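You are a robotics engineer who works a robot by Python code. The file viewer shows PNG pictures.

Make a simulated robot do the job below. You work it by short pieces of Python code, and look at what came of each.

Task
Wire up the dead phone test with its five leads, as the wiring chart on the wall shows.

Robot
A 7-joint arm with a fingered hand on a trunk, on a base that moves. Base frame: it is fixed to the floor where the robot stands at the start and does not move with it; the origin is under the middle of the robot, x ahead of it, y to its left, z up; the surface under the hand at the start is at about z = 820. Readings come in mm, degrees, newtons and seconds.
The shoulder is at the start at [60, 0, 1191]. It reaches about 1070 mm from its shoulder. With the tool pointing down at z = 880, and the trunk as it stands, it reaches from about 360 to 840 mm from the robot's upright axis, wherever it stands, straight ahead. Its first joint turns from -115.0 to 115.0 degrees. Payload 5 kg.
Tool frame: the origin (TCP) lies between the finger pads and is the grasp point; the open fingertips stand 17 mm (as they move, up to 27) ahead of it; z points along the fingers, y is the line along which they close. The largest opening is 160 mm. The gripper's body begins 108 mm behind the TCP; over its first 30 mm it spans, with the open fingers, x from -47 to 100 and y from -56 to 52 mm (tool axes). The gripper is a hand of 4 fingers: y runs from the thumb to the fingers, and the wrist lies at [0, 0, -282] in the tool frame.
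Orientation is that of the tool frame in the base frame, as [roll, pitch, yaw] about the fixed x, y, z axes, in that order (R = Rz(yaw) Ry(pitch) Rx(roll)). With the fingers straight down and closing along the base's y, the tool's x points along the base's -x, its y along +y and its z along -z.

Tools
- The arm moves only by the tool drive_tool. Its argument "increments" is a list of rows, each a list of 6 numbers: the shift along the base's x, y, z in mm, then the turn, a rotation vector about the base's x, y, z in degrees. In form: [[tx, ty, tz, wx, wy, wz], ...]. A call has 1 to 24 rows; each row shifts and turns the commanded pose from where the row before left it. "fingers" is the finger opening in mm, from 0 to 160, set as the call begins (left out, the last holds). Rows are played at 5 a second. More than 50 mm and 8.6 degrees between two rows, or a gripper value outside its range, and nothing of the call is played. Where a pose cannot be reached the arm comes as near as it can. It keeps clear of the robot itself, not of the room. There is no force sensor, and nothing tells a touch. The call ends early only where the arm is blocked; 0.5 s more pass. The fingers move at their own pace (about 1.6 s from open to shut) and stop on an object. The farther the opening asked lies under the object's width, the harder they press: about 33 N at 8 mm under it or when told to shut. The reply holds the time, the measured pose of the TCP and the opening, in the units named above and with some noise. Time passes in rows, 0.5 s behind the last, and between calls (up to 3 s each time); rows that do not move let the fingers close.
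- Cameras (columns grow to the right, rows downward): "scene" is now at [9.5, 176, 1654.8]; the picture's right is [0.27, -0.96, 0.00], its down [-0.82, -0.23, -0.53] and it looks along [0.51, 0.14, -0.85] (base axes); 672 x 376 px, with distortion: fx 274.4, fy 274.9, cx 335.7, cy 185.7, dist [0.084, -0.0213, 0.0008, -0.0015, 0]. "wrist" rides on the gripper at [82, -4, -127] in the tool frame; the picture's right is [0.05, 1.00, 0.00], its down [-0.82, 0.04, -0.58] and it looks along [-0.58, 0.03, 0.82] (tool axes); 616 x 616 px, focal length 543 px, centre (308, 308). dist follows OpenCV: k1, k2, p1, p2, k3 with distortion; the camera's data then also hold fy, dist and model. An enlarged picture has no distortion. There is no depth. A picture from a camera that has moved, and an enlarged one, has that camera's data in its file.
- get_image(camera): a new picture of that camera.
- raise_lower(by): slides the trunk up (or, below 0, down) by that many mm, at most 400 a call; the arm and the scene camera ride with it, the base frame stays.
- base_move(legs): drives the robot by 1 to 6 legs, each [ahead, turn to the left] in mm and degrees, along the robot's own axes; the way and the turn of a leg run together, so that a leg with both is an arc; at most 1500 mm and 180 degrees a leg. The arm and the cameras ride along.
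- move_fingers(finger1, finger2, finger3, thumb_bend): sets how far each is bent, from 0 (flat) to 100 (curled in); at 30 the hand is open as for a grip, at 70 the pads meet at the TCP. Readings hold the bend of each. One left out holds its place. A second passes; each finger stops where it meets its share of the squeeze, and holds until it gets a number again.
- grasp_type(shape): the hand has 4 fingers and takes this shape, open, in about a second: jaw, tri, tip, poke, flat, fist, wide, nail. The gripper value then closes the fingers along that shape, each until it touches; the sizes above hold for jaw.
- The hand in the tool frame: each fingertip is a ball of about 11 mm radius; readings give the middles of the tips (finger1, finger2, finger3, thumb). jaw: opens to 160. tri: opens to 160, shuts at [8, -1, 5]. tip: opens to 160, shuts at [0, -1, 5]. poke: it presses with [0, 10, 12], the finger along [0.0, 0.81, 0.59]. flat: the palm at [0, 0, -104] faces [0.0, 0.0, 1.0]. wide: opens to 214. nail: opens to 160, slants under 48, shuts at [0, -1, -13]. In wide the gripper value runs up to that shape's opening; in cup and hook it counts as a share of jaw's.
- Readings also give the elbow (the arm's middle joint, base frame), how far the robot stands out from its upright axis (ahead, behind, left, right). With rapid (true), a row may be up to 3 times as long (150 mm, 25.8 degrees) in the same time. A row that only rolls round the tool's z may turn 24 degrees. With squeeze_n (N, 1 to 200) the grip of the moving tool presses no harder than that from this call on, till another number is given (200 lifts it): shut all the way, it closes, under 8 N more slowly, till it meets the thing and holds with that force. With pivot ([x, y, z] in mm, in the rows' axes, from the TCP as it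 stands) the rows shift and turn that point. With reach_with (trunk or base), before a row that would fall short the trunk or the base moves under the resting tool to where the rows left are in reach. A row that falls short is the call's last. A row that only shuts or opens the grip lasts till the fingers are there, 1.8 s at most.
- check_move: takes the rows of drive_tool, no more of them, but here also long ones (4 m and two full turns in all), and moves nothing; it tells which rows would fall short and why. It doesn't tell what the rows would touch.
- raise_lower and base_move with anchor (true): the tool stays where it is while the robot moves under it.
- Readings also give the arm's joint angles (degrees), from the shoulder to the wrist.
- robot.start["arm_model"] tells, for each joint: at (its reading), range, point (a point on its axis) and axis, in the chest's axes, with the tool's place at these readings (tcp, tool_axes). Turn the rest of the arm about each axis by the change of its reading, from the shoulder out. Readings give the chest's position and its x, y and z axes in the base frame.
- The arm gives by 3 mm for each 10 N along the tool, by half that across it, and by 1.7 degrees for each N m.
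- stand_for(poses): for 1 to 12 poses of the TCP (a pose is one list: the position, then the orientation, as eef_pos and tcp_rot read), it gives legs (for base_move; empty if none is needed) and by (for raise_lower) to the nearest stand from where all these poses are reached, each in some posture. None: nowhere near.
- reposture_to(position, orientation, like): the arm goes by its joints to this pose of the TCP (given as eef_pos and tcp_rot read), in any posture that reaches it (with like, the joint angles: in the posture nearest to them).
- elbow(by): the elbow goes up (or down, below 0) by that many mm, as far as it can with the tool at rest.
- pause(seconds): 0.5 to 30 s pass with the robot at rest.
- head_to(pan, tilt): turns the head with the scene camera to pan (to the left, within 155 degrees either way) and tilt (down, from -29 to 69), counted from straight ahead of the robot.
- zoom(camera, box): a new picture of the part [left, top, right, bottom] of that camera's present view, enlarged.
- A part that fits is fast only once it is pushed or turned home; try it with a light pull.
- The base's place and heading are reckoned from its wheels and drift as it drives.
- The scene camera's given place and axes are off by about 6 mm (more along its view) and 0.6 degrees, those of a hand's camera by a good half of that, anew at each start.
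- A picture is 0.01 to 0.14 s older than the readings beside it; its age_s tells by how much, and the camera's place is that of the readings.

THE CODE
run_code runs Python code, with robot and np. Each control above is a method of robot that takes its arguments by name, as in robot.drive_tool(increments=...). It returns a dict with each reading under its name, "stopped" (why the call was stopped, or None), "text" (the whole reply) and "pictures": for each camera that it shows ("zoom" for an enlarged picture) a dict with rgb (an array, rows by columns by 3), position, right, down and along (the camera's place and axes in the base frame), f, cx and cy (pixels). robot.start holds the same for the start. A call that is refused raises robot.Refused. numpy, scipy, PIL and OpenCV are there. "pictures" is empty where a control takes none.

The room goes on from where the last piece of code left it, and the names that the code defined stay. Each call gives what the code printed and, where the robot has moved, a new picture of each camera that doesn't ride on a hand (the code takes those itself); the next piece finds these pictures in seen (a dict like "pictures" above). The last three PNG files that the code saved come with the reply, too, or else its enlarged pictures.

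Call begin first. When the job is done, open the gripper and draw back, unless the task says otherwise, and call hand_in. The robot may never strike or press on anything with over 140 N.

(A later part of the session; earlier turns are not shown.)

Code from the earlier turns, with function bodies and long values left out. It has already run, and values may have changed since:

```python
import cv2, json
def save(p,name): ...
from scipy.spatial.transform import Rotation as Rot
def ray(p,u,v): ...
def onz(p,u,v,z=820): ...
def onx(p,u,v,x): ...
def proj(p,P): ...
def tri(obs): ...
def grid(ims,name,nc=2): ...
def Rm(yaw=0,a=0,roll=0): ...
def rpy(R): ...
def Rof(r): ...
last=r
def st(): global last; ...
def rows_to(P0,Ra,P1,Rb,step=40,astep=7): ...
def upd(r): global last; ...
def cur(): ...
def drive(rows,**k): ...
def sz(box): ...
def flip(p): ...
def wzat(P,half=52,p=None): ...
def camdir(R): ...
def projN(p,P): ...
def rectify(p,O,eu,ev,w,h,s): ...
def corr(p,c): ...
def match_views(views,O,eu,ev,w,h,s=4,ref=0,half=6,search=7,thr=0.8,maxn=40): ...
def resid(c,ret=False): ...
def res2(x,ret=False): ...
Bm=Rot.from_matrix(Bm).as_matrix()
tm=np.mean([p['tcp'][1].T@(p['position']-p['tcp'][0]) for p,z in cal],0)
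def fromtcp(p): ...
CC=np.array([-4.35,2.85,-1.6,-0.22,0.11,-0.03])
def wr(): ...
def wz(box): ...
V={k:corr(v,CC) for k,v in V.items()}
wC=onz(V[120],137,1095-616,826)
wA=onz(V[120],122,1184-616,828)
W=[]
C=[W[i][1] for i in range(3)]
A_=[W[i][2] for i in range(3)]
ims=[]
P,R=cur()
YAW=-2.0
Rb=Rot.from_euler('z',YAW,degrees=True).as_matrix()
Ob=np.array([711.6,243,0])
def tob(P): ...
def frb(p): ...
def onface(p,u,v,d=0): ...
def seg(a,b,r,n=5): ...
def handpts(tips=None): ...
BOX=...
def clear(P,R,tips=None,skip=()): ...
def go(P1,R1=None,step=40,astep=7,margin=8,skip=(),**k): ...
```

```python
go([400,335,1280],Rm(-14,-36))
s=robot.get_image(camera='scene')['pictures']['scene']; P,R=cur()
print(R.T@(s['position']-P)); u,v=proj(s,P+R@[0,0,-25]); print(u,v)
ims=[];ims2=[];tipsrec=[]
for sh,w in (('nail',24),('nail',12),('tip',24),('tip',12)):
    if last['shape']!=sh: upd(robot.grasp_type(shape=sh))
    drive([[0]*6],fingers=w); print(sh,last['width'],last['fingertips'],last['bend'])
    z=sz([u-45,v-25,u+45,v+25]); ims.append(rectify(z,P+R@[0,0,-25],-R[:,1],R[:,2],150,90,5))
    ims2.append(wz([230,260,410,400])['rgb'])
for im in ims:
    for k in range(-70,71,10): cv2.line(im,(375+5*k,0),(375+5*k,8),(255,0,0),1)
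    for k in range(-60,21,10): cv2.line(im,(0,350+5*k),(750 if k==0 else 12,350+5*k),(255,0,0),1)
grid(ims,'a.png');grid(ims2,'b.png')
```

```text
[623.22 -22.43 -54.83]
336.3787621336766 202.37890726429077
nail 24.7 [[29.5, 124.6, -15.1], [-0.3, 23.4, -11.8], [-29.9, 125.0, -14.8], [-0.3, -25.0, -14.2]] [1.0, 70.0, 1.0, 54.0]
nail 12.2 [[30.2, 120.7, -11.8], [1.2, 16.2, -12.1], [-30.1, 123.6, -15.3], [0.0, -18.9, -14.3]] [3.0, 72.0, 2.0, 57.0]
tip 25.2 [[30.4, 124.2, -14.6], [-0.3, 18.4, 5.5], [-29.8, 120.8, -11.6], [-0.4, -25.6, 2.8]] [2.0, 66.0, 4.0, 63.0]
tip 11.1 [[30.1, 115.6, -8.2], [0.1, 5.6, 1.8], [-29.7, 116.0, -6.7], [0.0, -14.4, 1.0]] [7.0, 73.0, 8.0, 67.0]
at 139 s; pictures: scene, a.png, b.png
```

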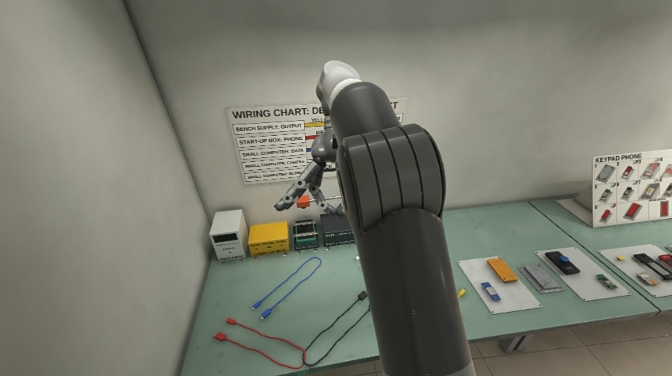

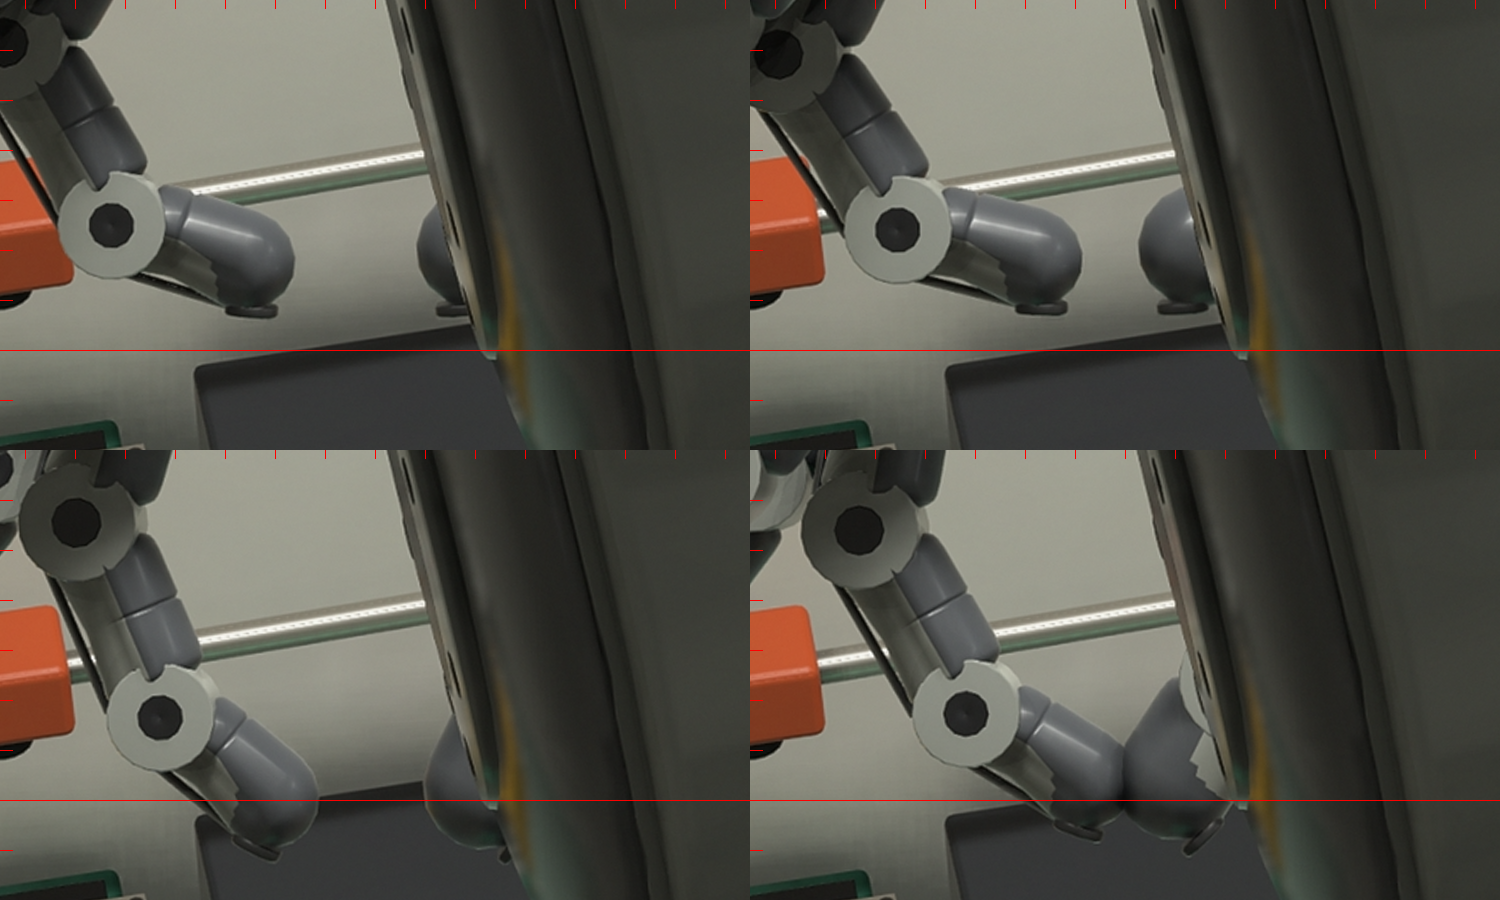

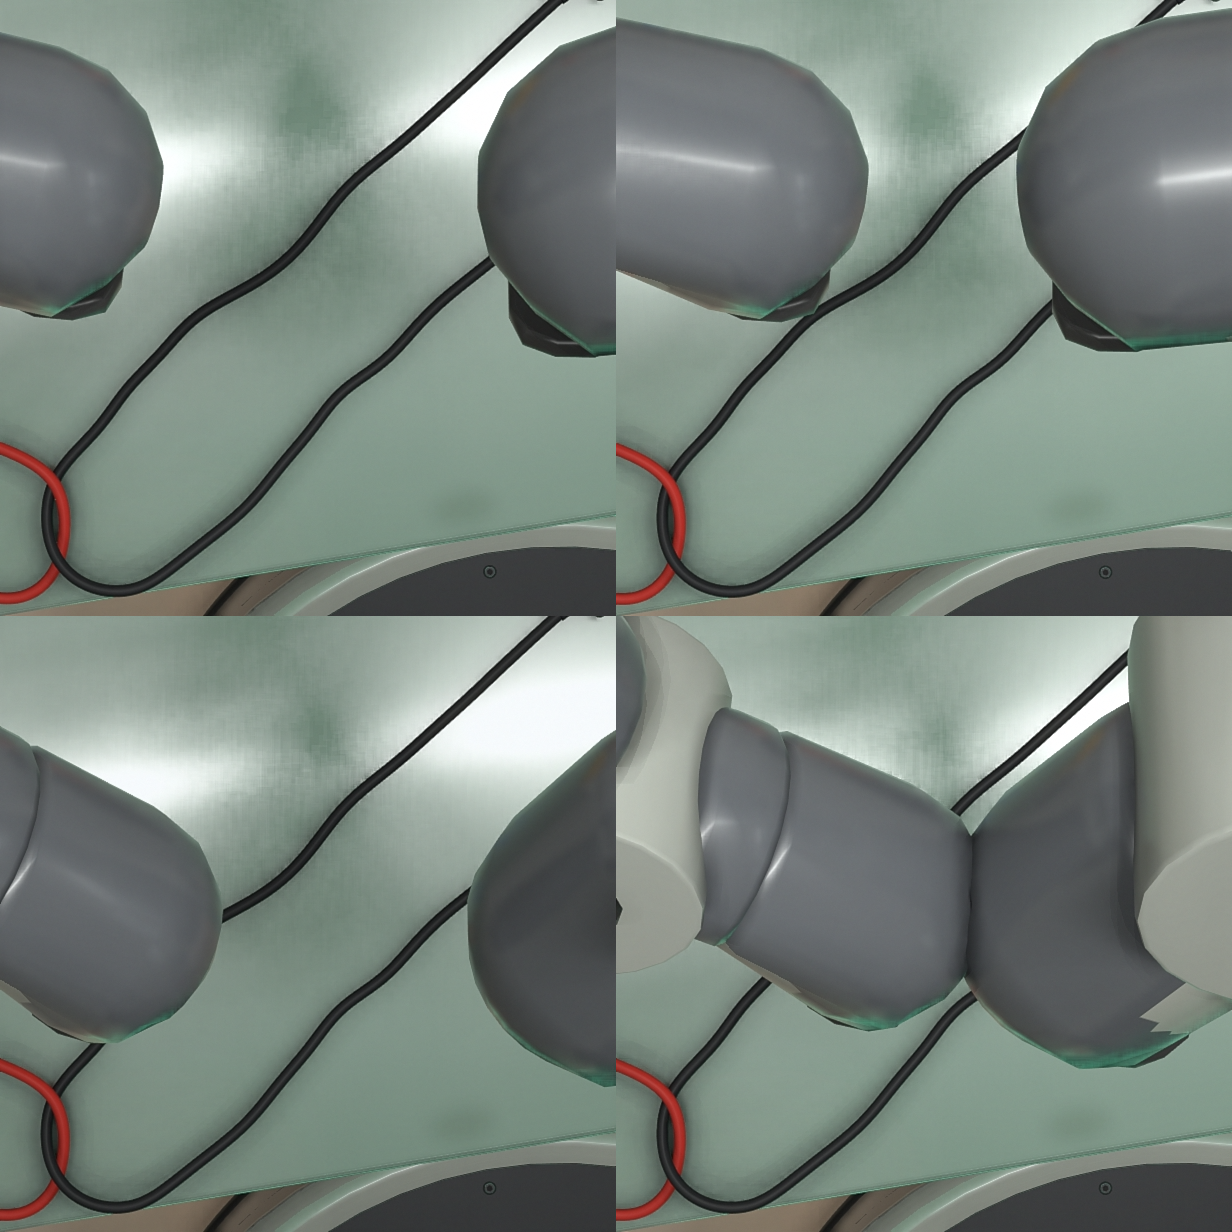

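```python
upd(robot.head_to(pan=0,tilt=58))
upd(robot.grasp_type(shape='nail')); drive([[0]*6],fingers=26)
go([480,300,1100],Rm(0,10)); go([570,290,880],Rm(0,30))
go([570,290,845],Rm(0,30)); upd(robot.pause(seconds=0.5))
P0,R0_=cur(); print(P0,last['tcp_rot'])
def tipsW():
    P,R=cur(); return np.array([P+R@np.array(t) for t in last['fingertips']])
for k in range(1,10):
    drive([[0,0,-2,0,0,0]]); P,R=cur()
    print(k,(P-P0-[0,0,-2*k]).round(1),Rot.from_matrix(R@R0_.T).as_rotvec(degrees=True).round(2),tipsW()[:,2].round(1),last['fingertips'][0],last['bend'])
    if np.linalg.norm(P-P0-[0,0,-2*k])>3: break
```

```text
[570.7 288.6 845.6] [-180.0, 30.1, -179.8]
1 [ 0.9  1.5 -0.8] [-0.17  0.2  -0.2 ] [838.6 853.5 867.6 854.7] [30.0, 121.6, -12.8] [3.0, 69.0, 3.0, 54.0]
2 [ 0.3  1.  -1. ] [-0.17  0.2  -0.2 ] [836.4 851.3 865.4 852.5] [30.0, 121.6, -12.8] [3.0, 69.0, 3.0, 54.0]
3 [ 0.1  2.  -0.9] [-0.17 -0.   -0.2 ] [834.4 849.3 863.6 850.6] [30.0, 121.6, -12.8] [3.0, 69.0, 3.0, 54.0]
4 [-0.2  1.8 -1. ] [-0.17 -0.   -0.2 ] [832.3 847.2 861.5 848.5] [30.0, 121.6, -12.8] [3.0, 69.0, 3.0, 54.0]
5 [ 0.1  2.  -1.2] [-0.17 -0.   -0.2 ] [830.1 845.  859.3 846.3] [30.0, 121.6, -12.8] [3.0, 69.0, 3.0, 54.0]
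6 [0.4 2.5 0.1] [ 0.09  0.1  -0.15] [830.  844.5 859.1 845.5] [29.6, 123.8, -12.6] [3.0, 69.0, 3.0, 54.0]
7 [-0.6  0.8  0.6] [-0.   0.1 -0.2] [830.4 842.9 857.4 844. ] [30.3, 125.8, -15.4] [1.0, 69.0, 3.0, 54.0]
8 [1.1 1.6 0.2] [ 0.26  0.1  -0.15] [828.9 840.6 855.6 841.5] [30.7, 125.9, -16.0] [1.0, 69.0, 3.0, 54.0]
9 [0.4 1.7 2. ] [ 0.69  0.3  -0.3 ] [829.8 840.6 856.2 841.1] [30.7, 125.9, -16.0] [0.0, 69.0, 3.0, 54.0]
at 155 s; pictures: scene
```

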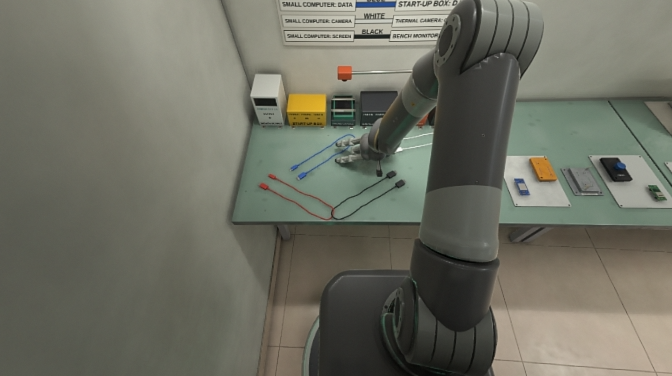

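```python
drive([[0,0,20,0,0,0],[0,0,30,0,0,0]])
upd(robot.grasp_type(shape='tip')); drive([[0]*6],fingers=120)
go([400,430,910],Rm(0,-20)); p=wr(); save(p,'a.png'); X1=p
s=seen['scene']; cr=onz(s,333,213,823); print(cr)
z1=wzat(cr,70,p)
go([420,400,900],Rm(-60,-10)); p=wr(); z2=wzat(cr,70,p)
grid([z1['rgb'],z2['rgb']],'b.png'); print(last['joint angles'])
```

```text
[328.73 442.6  823.  ]
[-41.3, 40.6, -38.4, 114.5, 33.8, 55.3, -75.0]
at 163 s; pictures: scene, a.png, b.png
```

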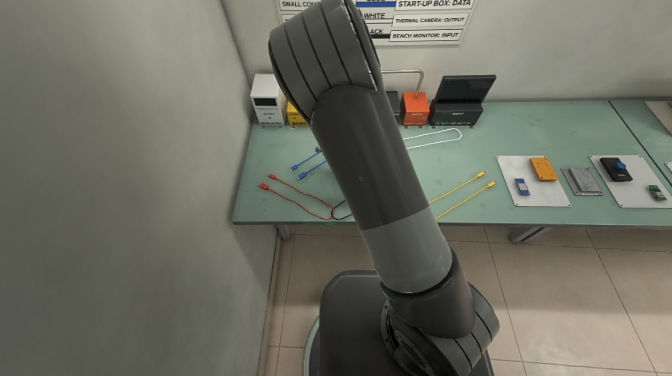

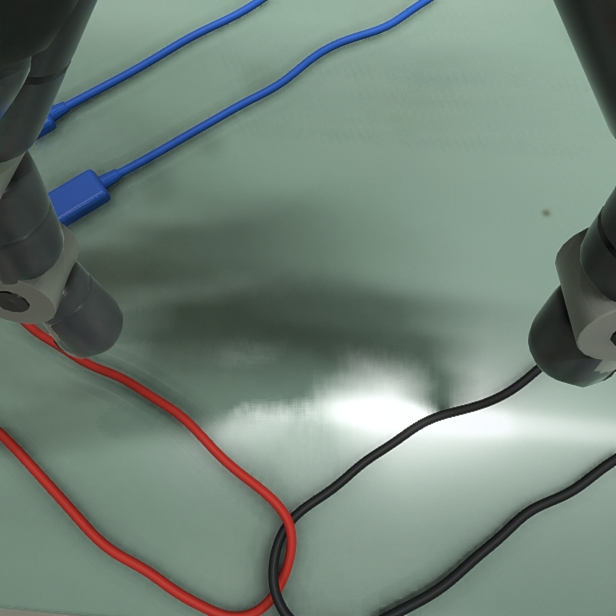

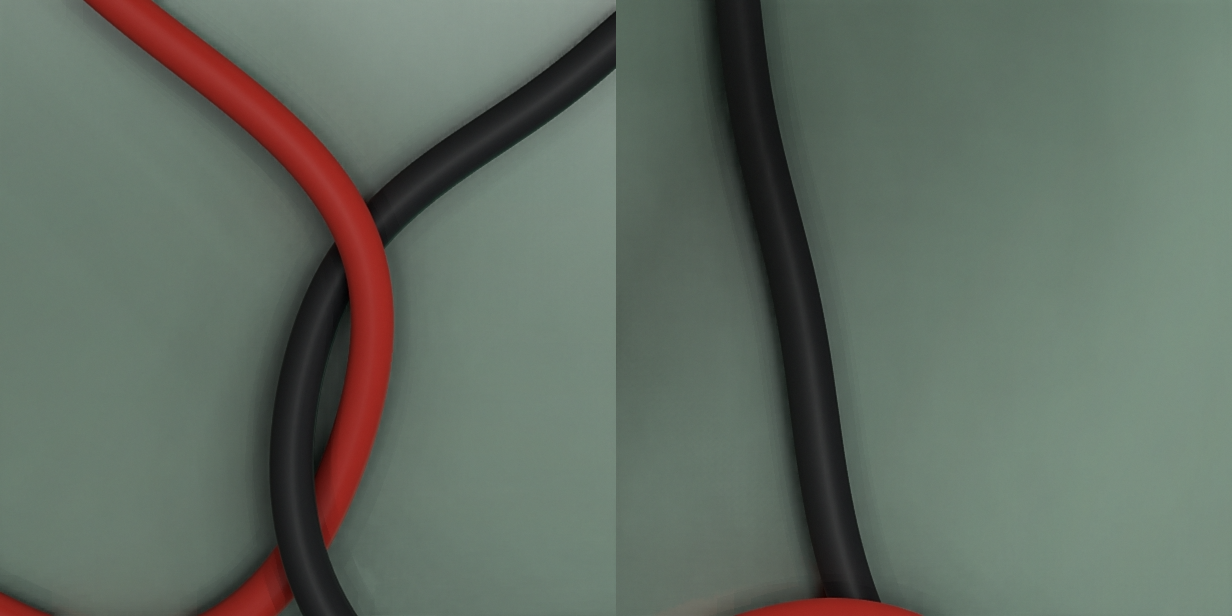

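```python
AM=robot.start['arm_model']; QA=np.array(AM['at']); QR=np.array(AM['range']); AP=np.array(AM['point']); AX=np.array(AM['axis']); AX/=np.linalg.norm(AX,axis=1)[:,None]
TA=np.array(AM['tool_axes']).T
def fk(q,full=False):
    R=np.eye(3); t=np.zeros(3); pts=[]; axs=[]
    for i in range(7):
        pts.append(R@AP[i]+t); axs.append(R@AX[i])
        Ri=Rot.from_rotvec(AX[i]*np.radians(q[i]-QA[i])).as_matrix()
        t=t+R@(AP[i]-Ri@AP[i]); R=R@Ri
    C=np.array(last['chest axes']).T; c=np.array(last['chest position'])
    P=C@(R@np.array(AM['tcp'])+t)+c; Rt=C@R@TA
    if full: return P,Rt,np.array(pts)@C.T+c,np.array(axs)@C.T
    return P,Rt
P,R=fk(last['joint angles']); print(P,rpy(R),last['eef_pos'],last['tcp_rot'])
def ik(P,R,q0,it=150):
    q=np.array(q0,float)
    for k in range(it):
        p,r,pts,axs=fk(q,True)
        e=np.r_[(P-p)/300,Rot.from_matrix(R@r.T).as_rotvec()]
        if np.linalg.norm(e)<1e-4: break
        J=np.vstack([np.cross(axs,p-pts).T/300,axs.T])
        dq=J.T@np.linalg.solve(J@J.T+1e-3*np.eye(6),e); dq*=min(1,0.25/np.abs(dq).max())
        q=np.clip(q+np.degrees(dq),QR[:,0],QR[:,1])
    return q,np.linalg.norm(e)*300
def flipw(q):
    q=np.array(q,float); q[4]+=180 if q[4]<0 else -180; q[5]*=-1; q[6]+=180 if q[6]<0 else -180; return q
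for n,(Q,Rq) in dict(wA=([580,183,830],Rm(100,50)),wC=([628,194,830],Rm(100,50)),blA=([482,554,830],Rm(122,50)),redC=([482,662,830],Rm(55,50)),blk=([438,204,830],Rm(-62,50)),yel=([468,-87,830],Rm(-68,50)),cam=([690,243,865],Rm(-2,50)),mon=([680,-50,865],Rm(-2,50)),sup=([708,680,865],Rm(-2,50))).items():
    Q=np.array(Q,float); w=Q-282*Rq[:,2]; j1=-np.degrees(np.arctan2(w[1]-283,w[0]+40))
    for q0 in ([j1,50,0,95,0,-30,-85],[j1,50,0,95,80,40,-120],[j1,50,0,95,-80,40,0],[j1,50,0,95,80,-40,-120],[j1,50,0,95,-80,-40,0],[j1,50,0,95,100,40,120]):
        q,e=ik(Q,Rq,q0)
        if e<1: print(n,q.round(0))
```

```text
[420.99 400.06 899.06] [179.83 -10.26 120.05] [420.8, 398.7, 897.7] [179.9, -10.1, 120.2]
wA [  32.   82.   18.   46. -126. -102.  -11.]
wA [  43.   90.   53.   46. -163. -101.    2.]
wA [  35.   83.   26.   46. -136. -101.   -9.]
wA [  27.   81.    5.   46. -113. -106.  -14.]
wA [ 26.  81.   3.  46.   2. 106.  98.]
blA [   0.   68.   14.   76. -124.  -77.  -26.]
blA [  19.   79.   47.   76. -164.  -71.   -6.]
blA [   5.   70.   23.   76. -134.  -74.  -22.]
blA [  -8.   67.    1.   76. -109.  -84.  -30.]
blA [ -7.  67.   3.  76.  21.  83. 103.]
redC [-19.  54.  10. 116. -19. -43. -81.]
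redC [ -93.  150. -100.  116.  154.  105. -172.]
redC [  28.   90.   64.  116. -164.   39.  -29.]
redC [ -8.  56.  21. 116. -15. -38. -96.]
redC [-34.  53.  -6. 116. -21. -51. -63.]
redC [-32.  53.  -5. 116. 133.  50.  89.]
blk [-35.  53. -17. 125.  98. -42. -82.]
blk [-59.  66. -43. 125. 110. -14. -96.]
blk [ -30.   52.  -12.  125. -107.   46.   75.]
blk [-20.  51.  -3. 125.  97. -55. -79.]
blk [-72.  79. -55. 125.  59.   9. -47.]
yel [  6.  55. -16. 114.  64. -38. -82.]
yel [ -30.   82.  -58.  114.  146.   18. -159.]
yel [  12.   54.  -10.  114. -136.   42.   72.]
yel [ 22.  54.   1. 114.  68. -50. -91.]
yel [-17.  67. -42. 114.  35. -18. -45.]
cam [  4.  52.   1. 106.   6. -33. -82.]
cam [ -54.  112.  -86.  106.  133.   75. -172.]
cam [  17.   54.   17.  106.   18.  -33. -104.]
cam [-15.  55. -21. 106.  -8. -35. -51.]
cam [-10.  53. -15. 106. 158.  34. 103.]
mon [ 51.  63.  28.  88. -51. -13. -76.]
mon [  -4.  136. -124.   88.  152.   98. -172.]
mon [  62.   71.   45.   88. -164.    7.   14.]
mon [  58.   67.   38.   88.  -23.   -7. -115.]
mon [ 30.  59.  -3.  88. -55. -32. -41.]
mon [ 31.  59.  -2.  88. 109.  32. 122.]
sup [-72.  88. -66.  71.  65.  21. -84.]
sup [-69.  84. -59.  71.  52.  16. -75.]
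sup [-42.  67.  -6.  71. -93.  30.  20.]
sup [ -36.   66.    3.   71.   97.  -36. -143.]
sup [-62.  75. -43.  71. -11.  11. -24.]
sup [-61.  74. -40.  71. 164. -11. 170.]
at 163 s; pictures: none, as the robot has not moved
```

```python
def handpts(tips=None):
    tips=tips or last['fingertips']; pts=[]
    for i,t in enumerate(tips):
        t=np.array(t)
        if i<3:
            b=np.array([t[0],38,-112])
            if t[1]>100: pts+=seg(t,(t+b)/2+np.array([0,8,-6]),10.5)+seg((t+b)/2+np.array([0,8,-6]),b,12); continue
            dip=t+np.array([0,19,-19])*np.clip((90-t[1])/60,0,1)+np.array([0,0,-27])*(1-np.clip((90-t[1])/60,0,1)); mid=np.array([t[0],max(55,t[1]+8),-55]); r=10.5
        else:
            b=np.array([0,-40,-112]); dip=t+np.array([0,-19,-21]); mid=np.array([0,min(-62,t[1]-10),-52]); r=12
        pts+=seg(t,dip,r,3)+seg(dip,mid,r,3)+seg(mid,b,r+1)
    for x in (-30,30):
        for y in (-36,32):
            for z in (-128,-155): pts.append((x,y,z,20))
    pts+=[(86,-4,-130,13),(88,-4,-139,14),(0,0,-220,45),(0,0,-282,55)]
    return np.array(pts)
go([480,330,960],Rm(-30,10)); go([560,280,930],Rm(0,25)); go([600,280,920],Rm(0,50)); print(last['joint angles'],last['elbow'])
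drive([[0]*6],fingers=34)
go([590,230,900],Rm(50,50,2)); print(last['joint angles'])
go([582.5,177.2,880],Rm(100.7,50,3.7)); print(last['joint angles'],last['elbow'],clear(*cur()),last['fingertips'])
p=wr(); save(p,'a.png')
```

```text
[25.9, 43.4, 29.2, 124.9, 26.1, -41.7, -109.8] [230.8, 170.5, 1449.3]
[71.8, 84.0, 70.2, 101.7, -54.7, 33.1, -150.4]
go: off by 38.2 33.4 [587.7 212.9 892.6] [69.6, 107.9, 92.9, 85.7, -85.6, 76.6, -173.1]
[69.6, 107.9, 92.9, 85.7, -85.6, 76.6, -173.1] [121.9, -53.4, 1075.6] (np.float64(53.1), 'table', [30.0, 123.0, -14.0]) [[30.3, 122.9, -13.6], [-0.5, 27.4, 6.0], [-29.7, 125.2, -14.4], [-0.4, -29.0, 3.9]]
at 173 s; pictures: scene, a.png
```

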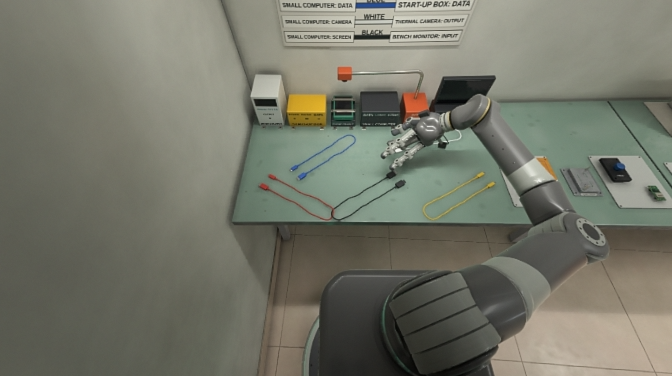

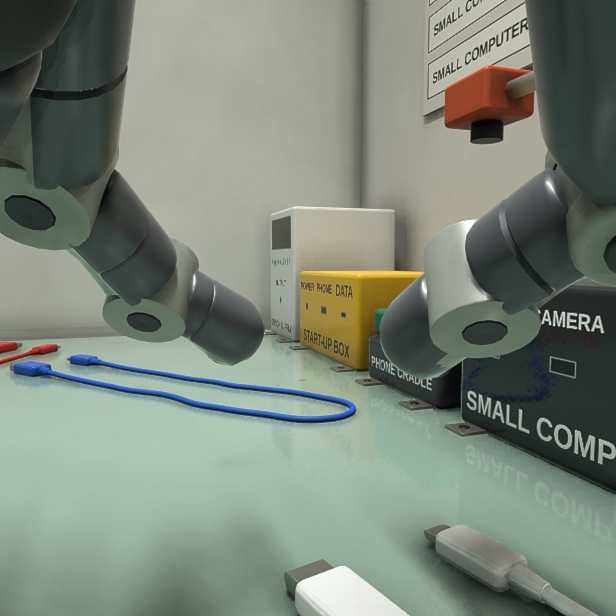

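```python
def jpath_clear(q0,q1,n=20):
    out=[]
    for t in np.linspace(0,1,n):
        q=np.array(q0)+(np.array(q1)-np.array(q0))*t; P,R,pts,_=fk(q,True); out.append((clear(P,R)[:2],P.round(0),pts[3].round(0)))
    return out
P,R=cur(); go([520,230,1020],Rm(45,50,0)); print(last['joint angles'])
q1,e=ik(np.array([540,200,1000.]),Rm(70,50),[15,60,0,80,-80,-70,-40]); print(q1,e)
for o in jpath_clear(last['joint angles'],q1,12): print(o)
```

```text
[85.8, 101.4, 98.1, 120.9, -101.6, 63.5, -122.0]
[ 21.88  42.84  -8.82  96.   -95.62 -83.4  -23.16] 0.0003214453262308924
((np.float64(175.2), 'table'), array([ 519.,  231., 1020.]), array([  21.,  -94., 1120.]))
((np.float64(127.3), 'table'), array([546., 269., 970.]), array([  60.,  -90., 1149.]))
((np.float64(79.2), 'table'), array([562., 297., 921.]), array([  97.,  -80., 1178.]))
((np.float64(35.4), 'table'), array([569., 313., 877.]), array([ 131.,  -65., 1208.]))
((np.float64(-0.1), 'table'), array([572., 316., 843.]), array([ 162.,  -46., 1238.]))
((np.float64(-12.0), 'table'), array([573., 310., 821.]), array([ 189.,  -22., 1268.]))
((np.float64(-12.0), 'table'), array([573., 295., 815.]), array([ 211.,    5., 1298.]))
((np.float64(-10.5), 'table'), array([572., 276., 824.]), array([ 227.,   35., 1329.]))
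((np.float64(-0.4), 'table'), array([571., 255., 849.]), array([ 237.,   67., 1360.]))
((np.float64(38.9), 'table'), array([566., 235., 888.]), array([ 240.,  100., 1390.]))
((np.float64(91.6), 'table'), array([557., 217., 940.]), array([ 237.,  133., 1420.]))
((np.float64(145.3), 'arm'), array([ 540.,  200., 1000.]), array([ 228.,  164., 1448.]))
at 174 s; pictures: scene
```

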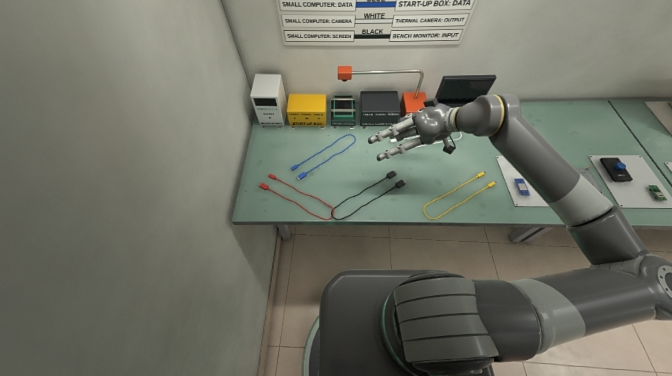

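```python
def repost(P,R,like):
    q,e=ik(np.array(P,float),R,like); print('aim',q.round(0),round(e,2))
    r=upd(robot.reposture_to(position=[float(x) for x in P],orientation=[float(x) for x in rpy(R)],like=[float(x) for x in q])); print(r['joint angles'],r['elbow'],r['eef_pos'],r['tcp_rot'])
go([500,260,1150],Rm(30,50))
print(last['joint angles'])
try: repost([500,260,1150],Rm(45,50),[10,30,0,110,-60,-60,-50])
except robot.Refused as e: print('refused',e)
```

```text
[83.4, 88.9, 113.1, 129.5, -108.8, 70.1, -89.6]
aim [ 15.  10.  -9. 122. -95. -61. -10.] 0.0
[14.9, 9.7, -9.3, 121.8, -95.3, -61.8, -9.6] [60.4, 249.3, 1560.1] [500.7, 259.8, 1150.0] [179.8, 50.0, -135.1]
at 182 s; pictures: scene
```

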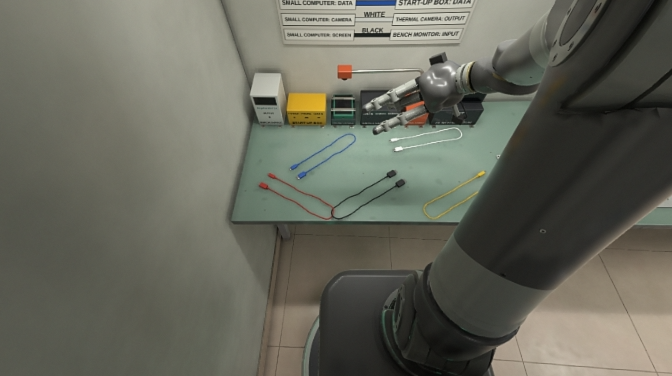

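```python
go([540,200,1000],Rm(75,50)); print(last['joint angles'])
go([582.5,177.2,880],Rm(100.7,50,3.7)); print(last['joint angles'],last['elbow'],clear(*cur()),last['fingertips'])
p=wr(); save(p,'a.png')
```

```text
[23.1, 44.3, -7.0, 92.1, -98.5, -87.5, -21.4]
[23.7, 77.4, -0.7, 43.8, -104.1, -115.8, -4.7] [312.5, 121.7, 1233.6] (np.float64(40.4), 'screen', [0.0, 0.0, -282.0]) [[30.3, 122.9, -13.6], [-0.5, 27.4, 6.0], [-29.7, 125.2, -14.4], [-0.4, -29.0, 3.9]]
at 185 s; pictures: scene, a.png
```

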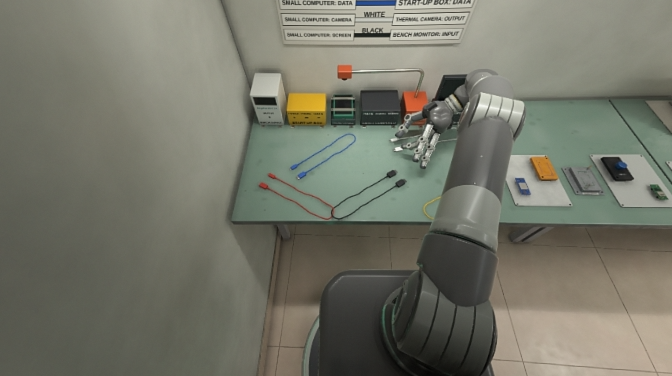

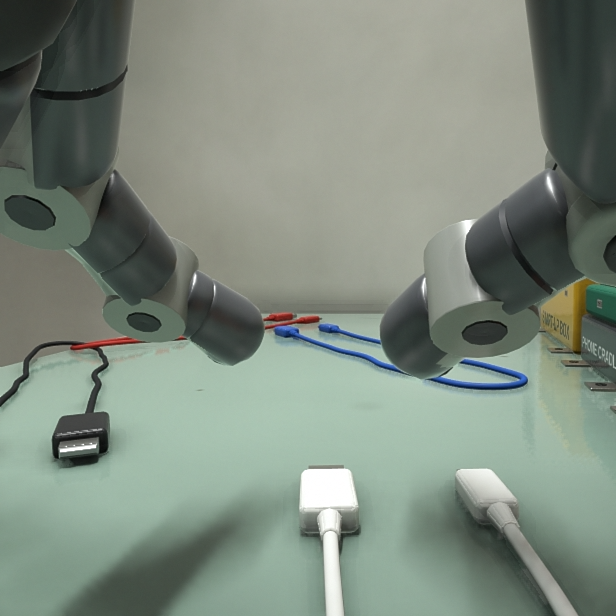

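```python
tC=tm+Bm@CC[:3]; BC=Bm@Rot.from_rotvec(CC[3:],degrees=True).as_matrix(); print(tC,BC)
def intool(p):
    q=dict(p); q['position']=tC.copy(); q['right'],q['down'],q['along']=BC.T; return q
def toolpose(p):
    B=np.array([p['right'],p['down'],p['along']]).T; R=B@BC.T; return np.array(p['position'])-R@tC,R
PL=dict(A=dict(L=26.5,W=16.5,H=8.5,l=9,w=12,h=4.6),C=dict(L=24.3,W=12.5,H=7,l=6.5,w=8.3,h=2.6))
def plug_lines(d):
    # plug frame: x forward, origin at the centre of the body's front face
    def box(x0,x1,w,h):
        c=np.array([[x,y,z] for x in (x0,x1) for y in (-w/2,w/2) for z in (-h/2,h/2)])
        return [(c[i],c[j]) for i in range(8) for j in range(i+1,8) if bin(i^j).count('1')==1]
    return box(-d['L'],0,d['W'],d['H'])+box(0,d['l'],d['w'],d['h'])
def draw(im,p,lines,O=np.zeros(3),R=np.eye(3),col=(255,0,0)):
    for a,b in lines:
        uv=projN(p,np.array([O+R@a,O+R@b]))-0.5
        cv2.line(im,tuple(int(x) for x in uv[0]*16),tuple(int(x) for x in uv[1]*16),col,1,cv2.LINE_AA,4)
    return im
def drawtips(im,p):
    q=intool(p)
    for i,rr in ((1,10),(3,11.5)):
        t=np.array(last['fingertips'][i]); uv=projN(q,t); r_=rr*q['f']/np.linalg.norm(t-tC)
        cv2.circle(im,(int(uv[0]),int(uv[1])),int(r_),(0,255,255),1,cv2.LINE_AA)
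    return im
def Rz(y): return Rot.from_euler('z',y,degrees=True).as_matrix()
def img(p): return np.ascontiguousarray(p['rgb']).astype(np.uint8).copy()
go([582.5,177.2,850],Rm(100.7,50,3.7),margin=3)
z=wz([170,230,470,530]); im=drawtips(draw(img(z),z,plug_lines(PL['A']),np.array([579,195.9,824.3]),Rz(100.7)),z)
grid([im],'a.png',1); print(cur()[0],toolpose(z)[0],clear(*cur()))
```

```text
[  85.93   -0.94 -127.63] [[-0.05  0.82 -0.57]
 [-1.   -0.04  0.03]
 [-0.    0.57  0.82]]
[583.7 176.7 850.9] [581.41 178.4  851.16] (np.float64(13.5), 'table', [30.0, 123.0, -14.0])
at 186 s; pictures: scene, a.png
```

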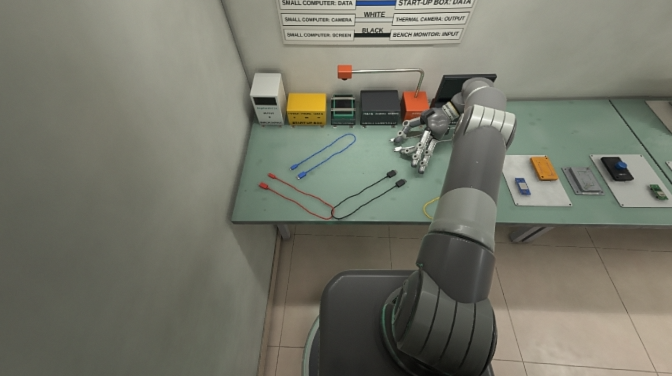

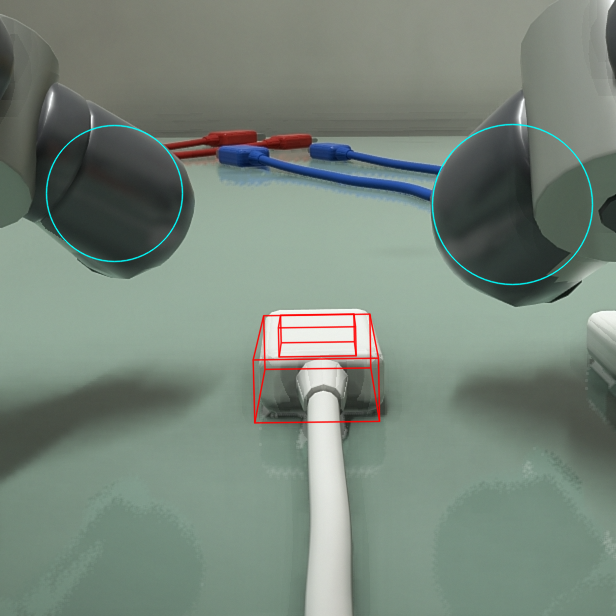

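```python
fwd=Rz(100.7)[:,0]
drive([list(map(float,np.r_[-3.4*fwd+[0,0,-10],0,0,0]))]); P0,R0_=cur(); print(P0)
ims=[]
for k in range(1,7):
    drive([[0,0,-1.5,0,0,0]]); P,R=cur(); z=wz([220,270,420,470]); Pc,Rc=toolpose(z)
    print(k,P.round(1),Pc.round(1),Rot.from_matrix(R@R0_.T).as_rotvec(degrees=True).round(2),tipsW()[:,2].round(1),last['fingertips'])
    ims.append(z['rgb'])
grid(ims,'a.png',3)
```

```text
[582.7 173.  839.6]
1 [583.1 172.9 839.5] [581.9 172.3 841.4] [-0.1  -0.01  0.  ] [832.7 837.8 879.3 835.5] [[30.3, 122.9, -13.6], [-0.5, 27.4, 6.0], [-29.7, 125.2, -14.4], [-0.4, -29.0, 3.9]]
2 [584.8 174.4 838.7] [583.5 173.9 840.3] [ 0.04 -0.32  0.22] [831.2 836.8 877.8 834.9] [[30.3, 122.9, -13.6], [-0.5, 27.4, 6.0], [-29.7, 125.2, -14.4], [-0.4, -29.0, 3.9]]
3 [585.  174.4 838.6] [583.7 174.  840.2] [ 0.17 -0.56  0.01] [830.4 836.6 877.2 835. ] [[30.3, 122.9, -13.6], [-0.5, 27.4, 6.0], [-29.7, 125.2, -14.4], [-0.4, -28.3, 3.8]]
4 [585.1 174.4 838.4] [584.4 173.5 838.8] [ 0.29 -0.74  0.08] [829.8 836.3 876.6 834.9] [[30.3, 122.9, -13.6], [-0.5, 27.4, 6.0], [-29.7, 125.2, -14.4], [-0.4, -28.3, 3.8]]
5 [585.1 173.  840.2] [584.8 173.2 838.8] [ 0.43 -0.98  0.07] [831.8 838.  877.8 836.8] [[29.4, 122.7, -13.8], [-0.5, 27.4, 6.0], [-29.7, 125.2, -14.4], [-0.4, -28.3, 3.8]]
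6 [585.  172.9 840.2] [583.4 174.3 839.3] [ 0.43 -0.98  0.17] [830.7 838.  877.8 836.8] [[30.3, 123.7, -13.2], [-0.5, 27.4, 6.0], [-29.7, 125.2, -14.4], [-0.4, -28.3, 3.8]]
at 189 s; pictures: scene, a.png
```

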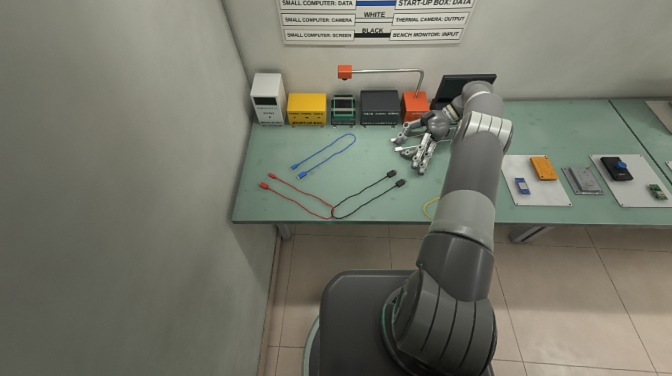

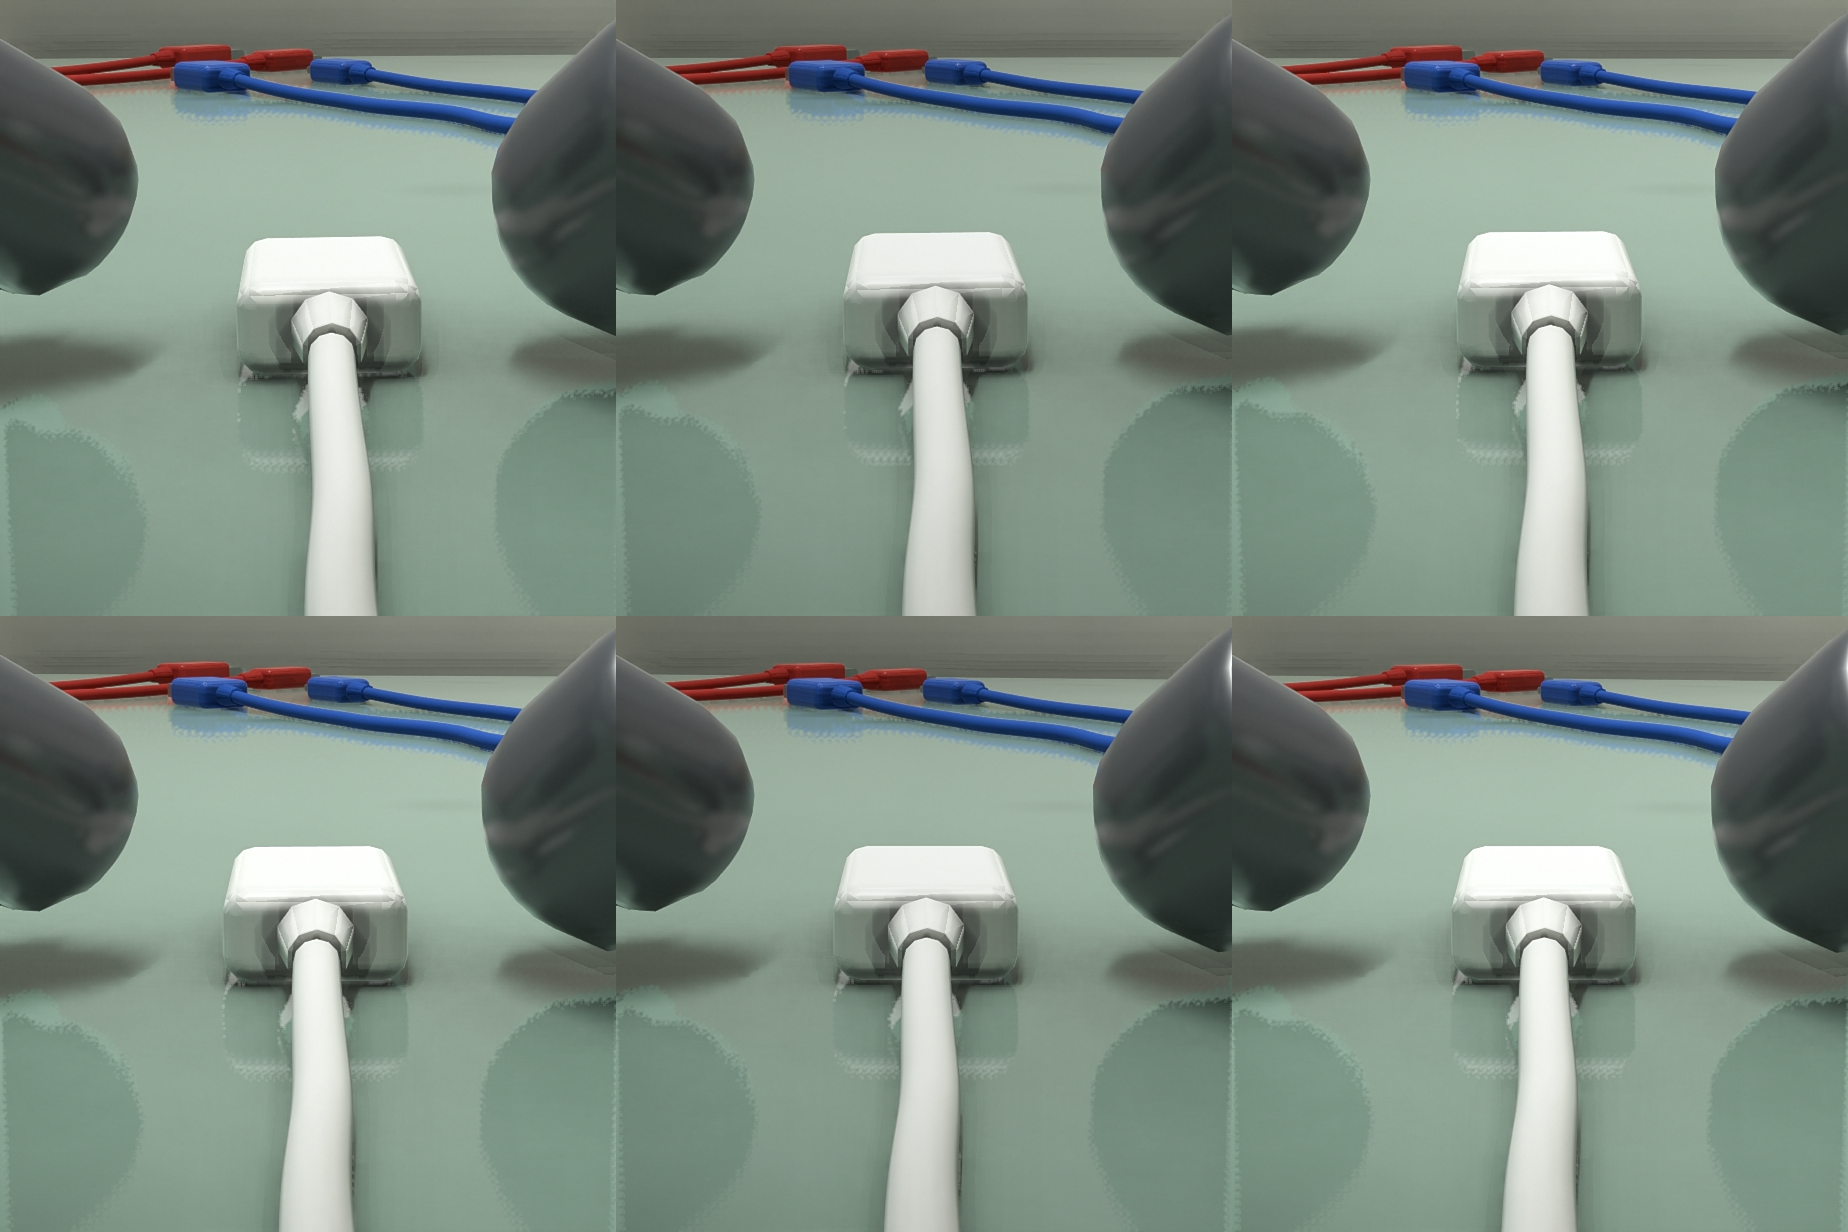

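```python
drive([[0,0,7,0,0,0]]); P,R=cur(); print(P,tipsW()[:,2],Rot.from_matrix(R@R0_.T).as_rotvec(degrees=True))
z=wz([150,230,510,450]); 
s=robot.get_image(camera='scene')['pictures']['scene']; u,v=proj(s,P); zs=sz([u-50,v-35,u+50,v+21])
grid([z['rgb'],zs['rgb']],'a.png')
```

```text
[584.5 171.9 839.3] [831.96 837.36 878.15 834.34] [ 0.15 -0.43  0.06]
at 190 s; pictures: scene, a.png
```

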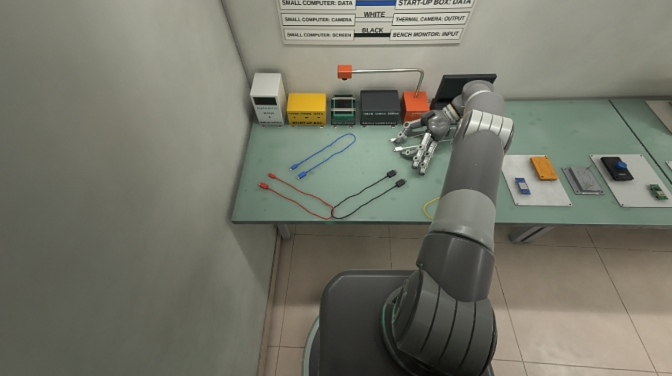

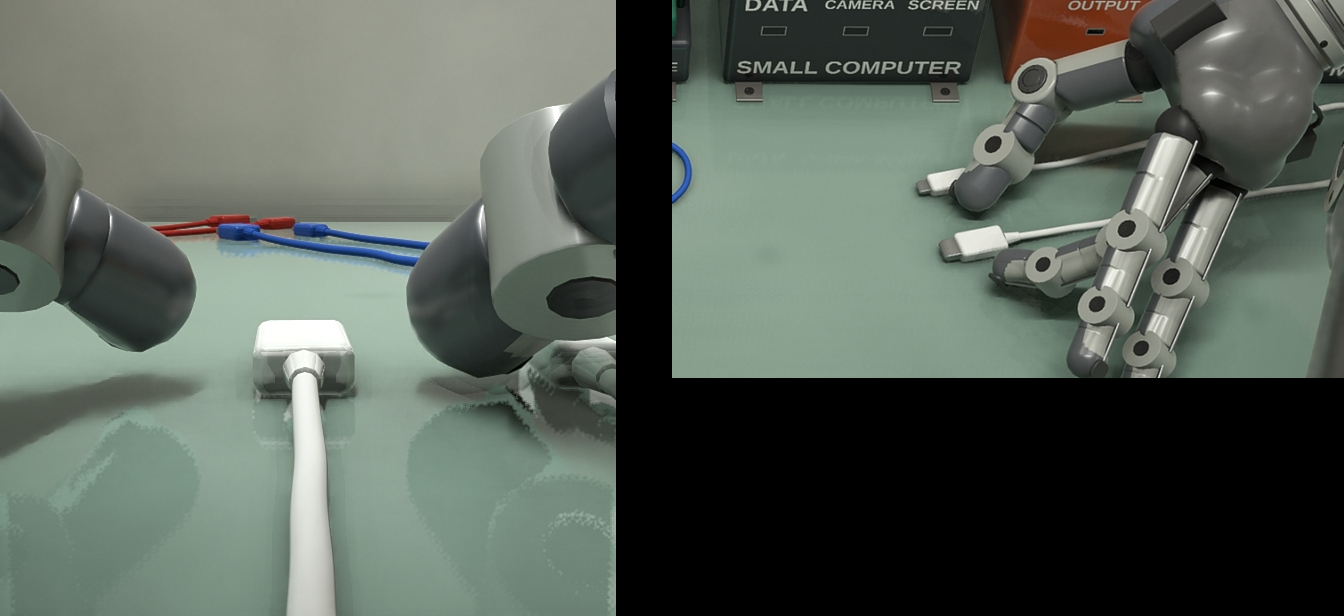

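```python
drive([[0,0,5,0,0,0]]); drive([[0]*6,[0]*6],fingers=24); upd(robot.pause(seconds=0.5)); print(last['width'],last['fingertips'])
P0,R0_=cur(); print(P0)
ims=[wz([170,230,490,470])['rgb']]
for k in range(1,6):
    drive([[0,0,-1.5,0,0,0]]); P,R=cur(); z=wz([170,230,490,470]); Pc,Rc=toolpose(z)
    print(k,P.round(1),Pc.round(1),Rot.from_matrix(R@R0_.T).as_rotvec(degrees=True).round(2),tipsW()[:,2].round(1),last['fingertips'])
    ims.append(z['rgb'])
    if Rot.from_matrix(R@R0_.T).magnitude()>np.radians(0.5): break
grid(ims,'a.png',3)
```

```text
23.6 [[30.5, 124.3, -15.6], [0.3, 21.5, 7.3], [-29.8, 122.4, -12.7], [-0.5, -24.9, 4.5]]
[585.6 172.3 841.8]
1 [584.1 171.7 842.1] [582.3 173.9 841.4] [-0.01  0.13  0.15] [836.8 838.6 881.  838. ] [[30.5, 124.3, -15.6], [0.3, 21.5, 7.3], [-29.8, 122.4, -12.7], [-0.5, -24.9, 4.5]]
2 [584.1 172.2 841.3] [582.  173.2 840.3] [0. 0. 0.] [835.7 837.7 879.9 837.2] [[30.5, 124.3, -15.6], [0.3, 21.5, 7.3], [-29.8, 122.4, -12.7], [-0.5, -24.9, 4.5]]
3 [584.5 172.3 840.9] [582.4 173.3 840. ] [ 0.01 -0.13 -0.05] [835.  837.3 879.3 836.9] [[30.5, 124.3, -15.6], [0.3, 21.5, 7.3], [-29.8, 122.4, -12.7], [-0.5, -24.9, 4.5]]
4 [585.1 174.  839.3] [583.9 173.  840.8] [ 0.24 -0.36  0.04] [832.7 835.6 877.1 835.5] [[30.5, 124.3, -15.6], [0.3, 21.5, 7.3], [-29.8, 122.4, -12.7], [-0.2, -23.7, 4.2]]
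5 [585.6 174.4 838.8] [584.1 173.4 840.1] [ 0.38 -0.6   0.13] [831.6 835.  876.1 835.1] [[30.5, 124.3, -15.6], [0.3, 21.5, 7.3], [-29.8, 122.4, -12.7], [-0.2, -23.7, 4.2]]
at 194 s; pictures: scene, a.png
```

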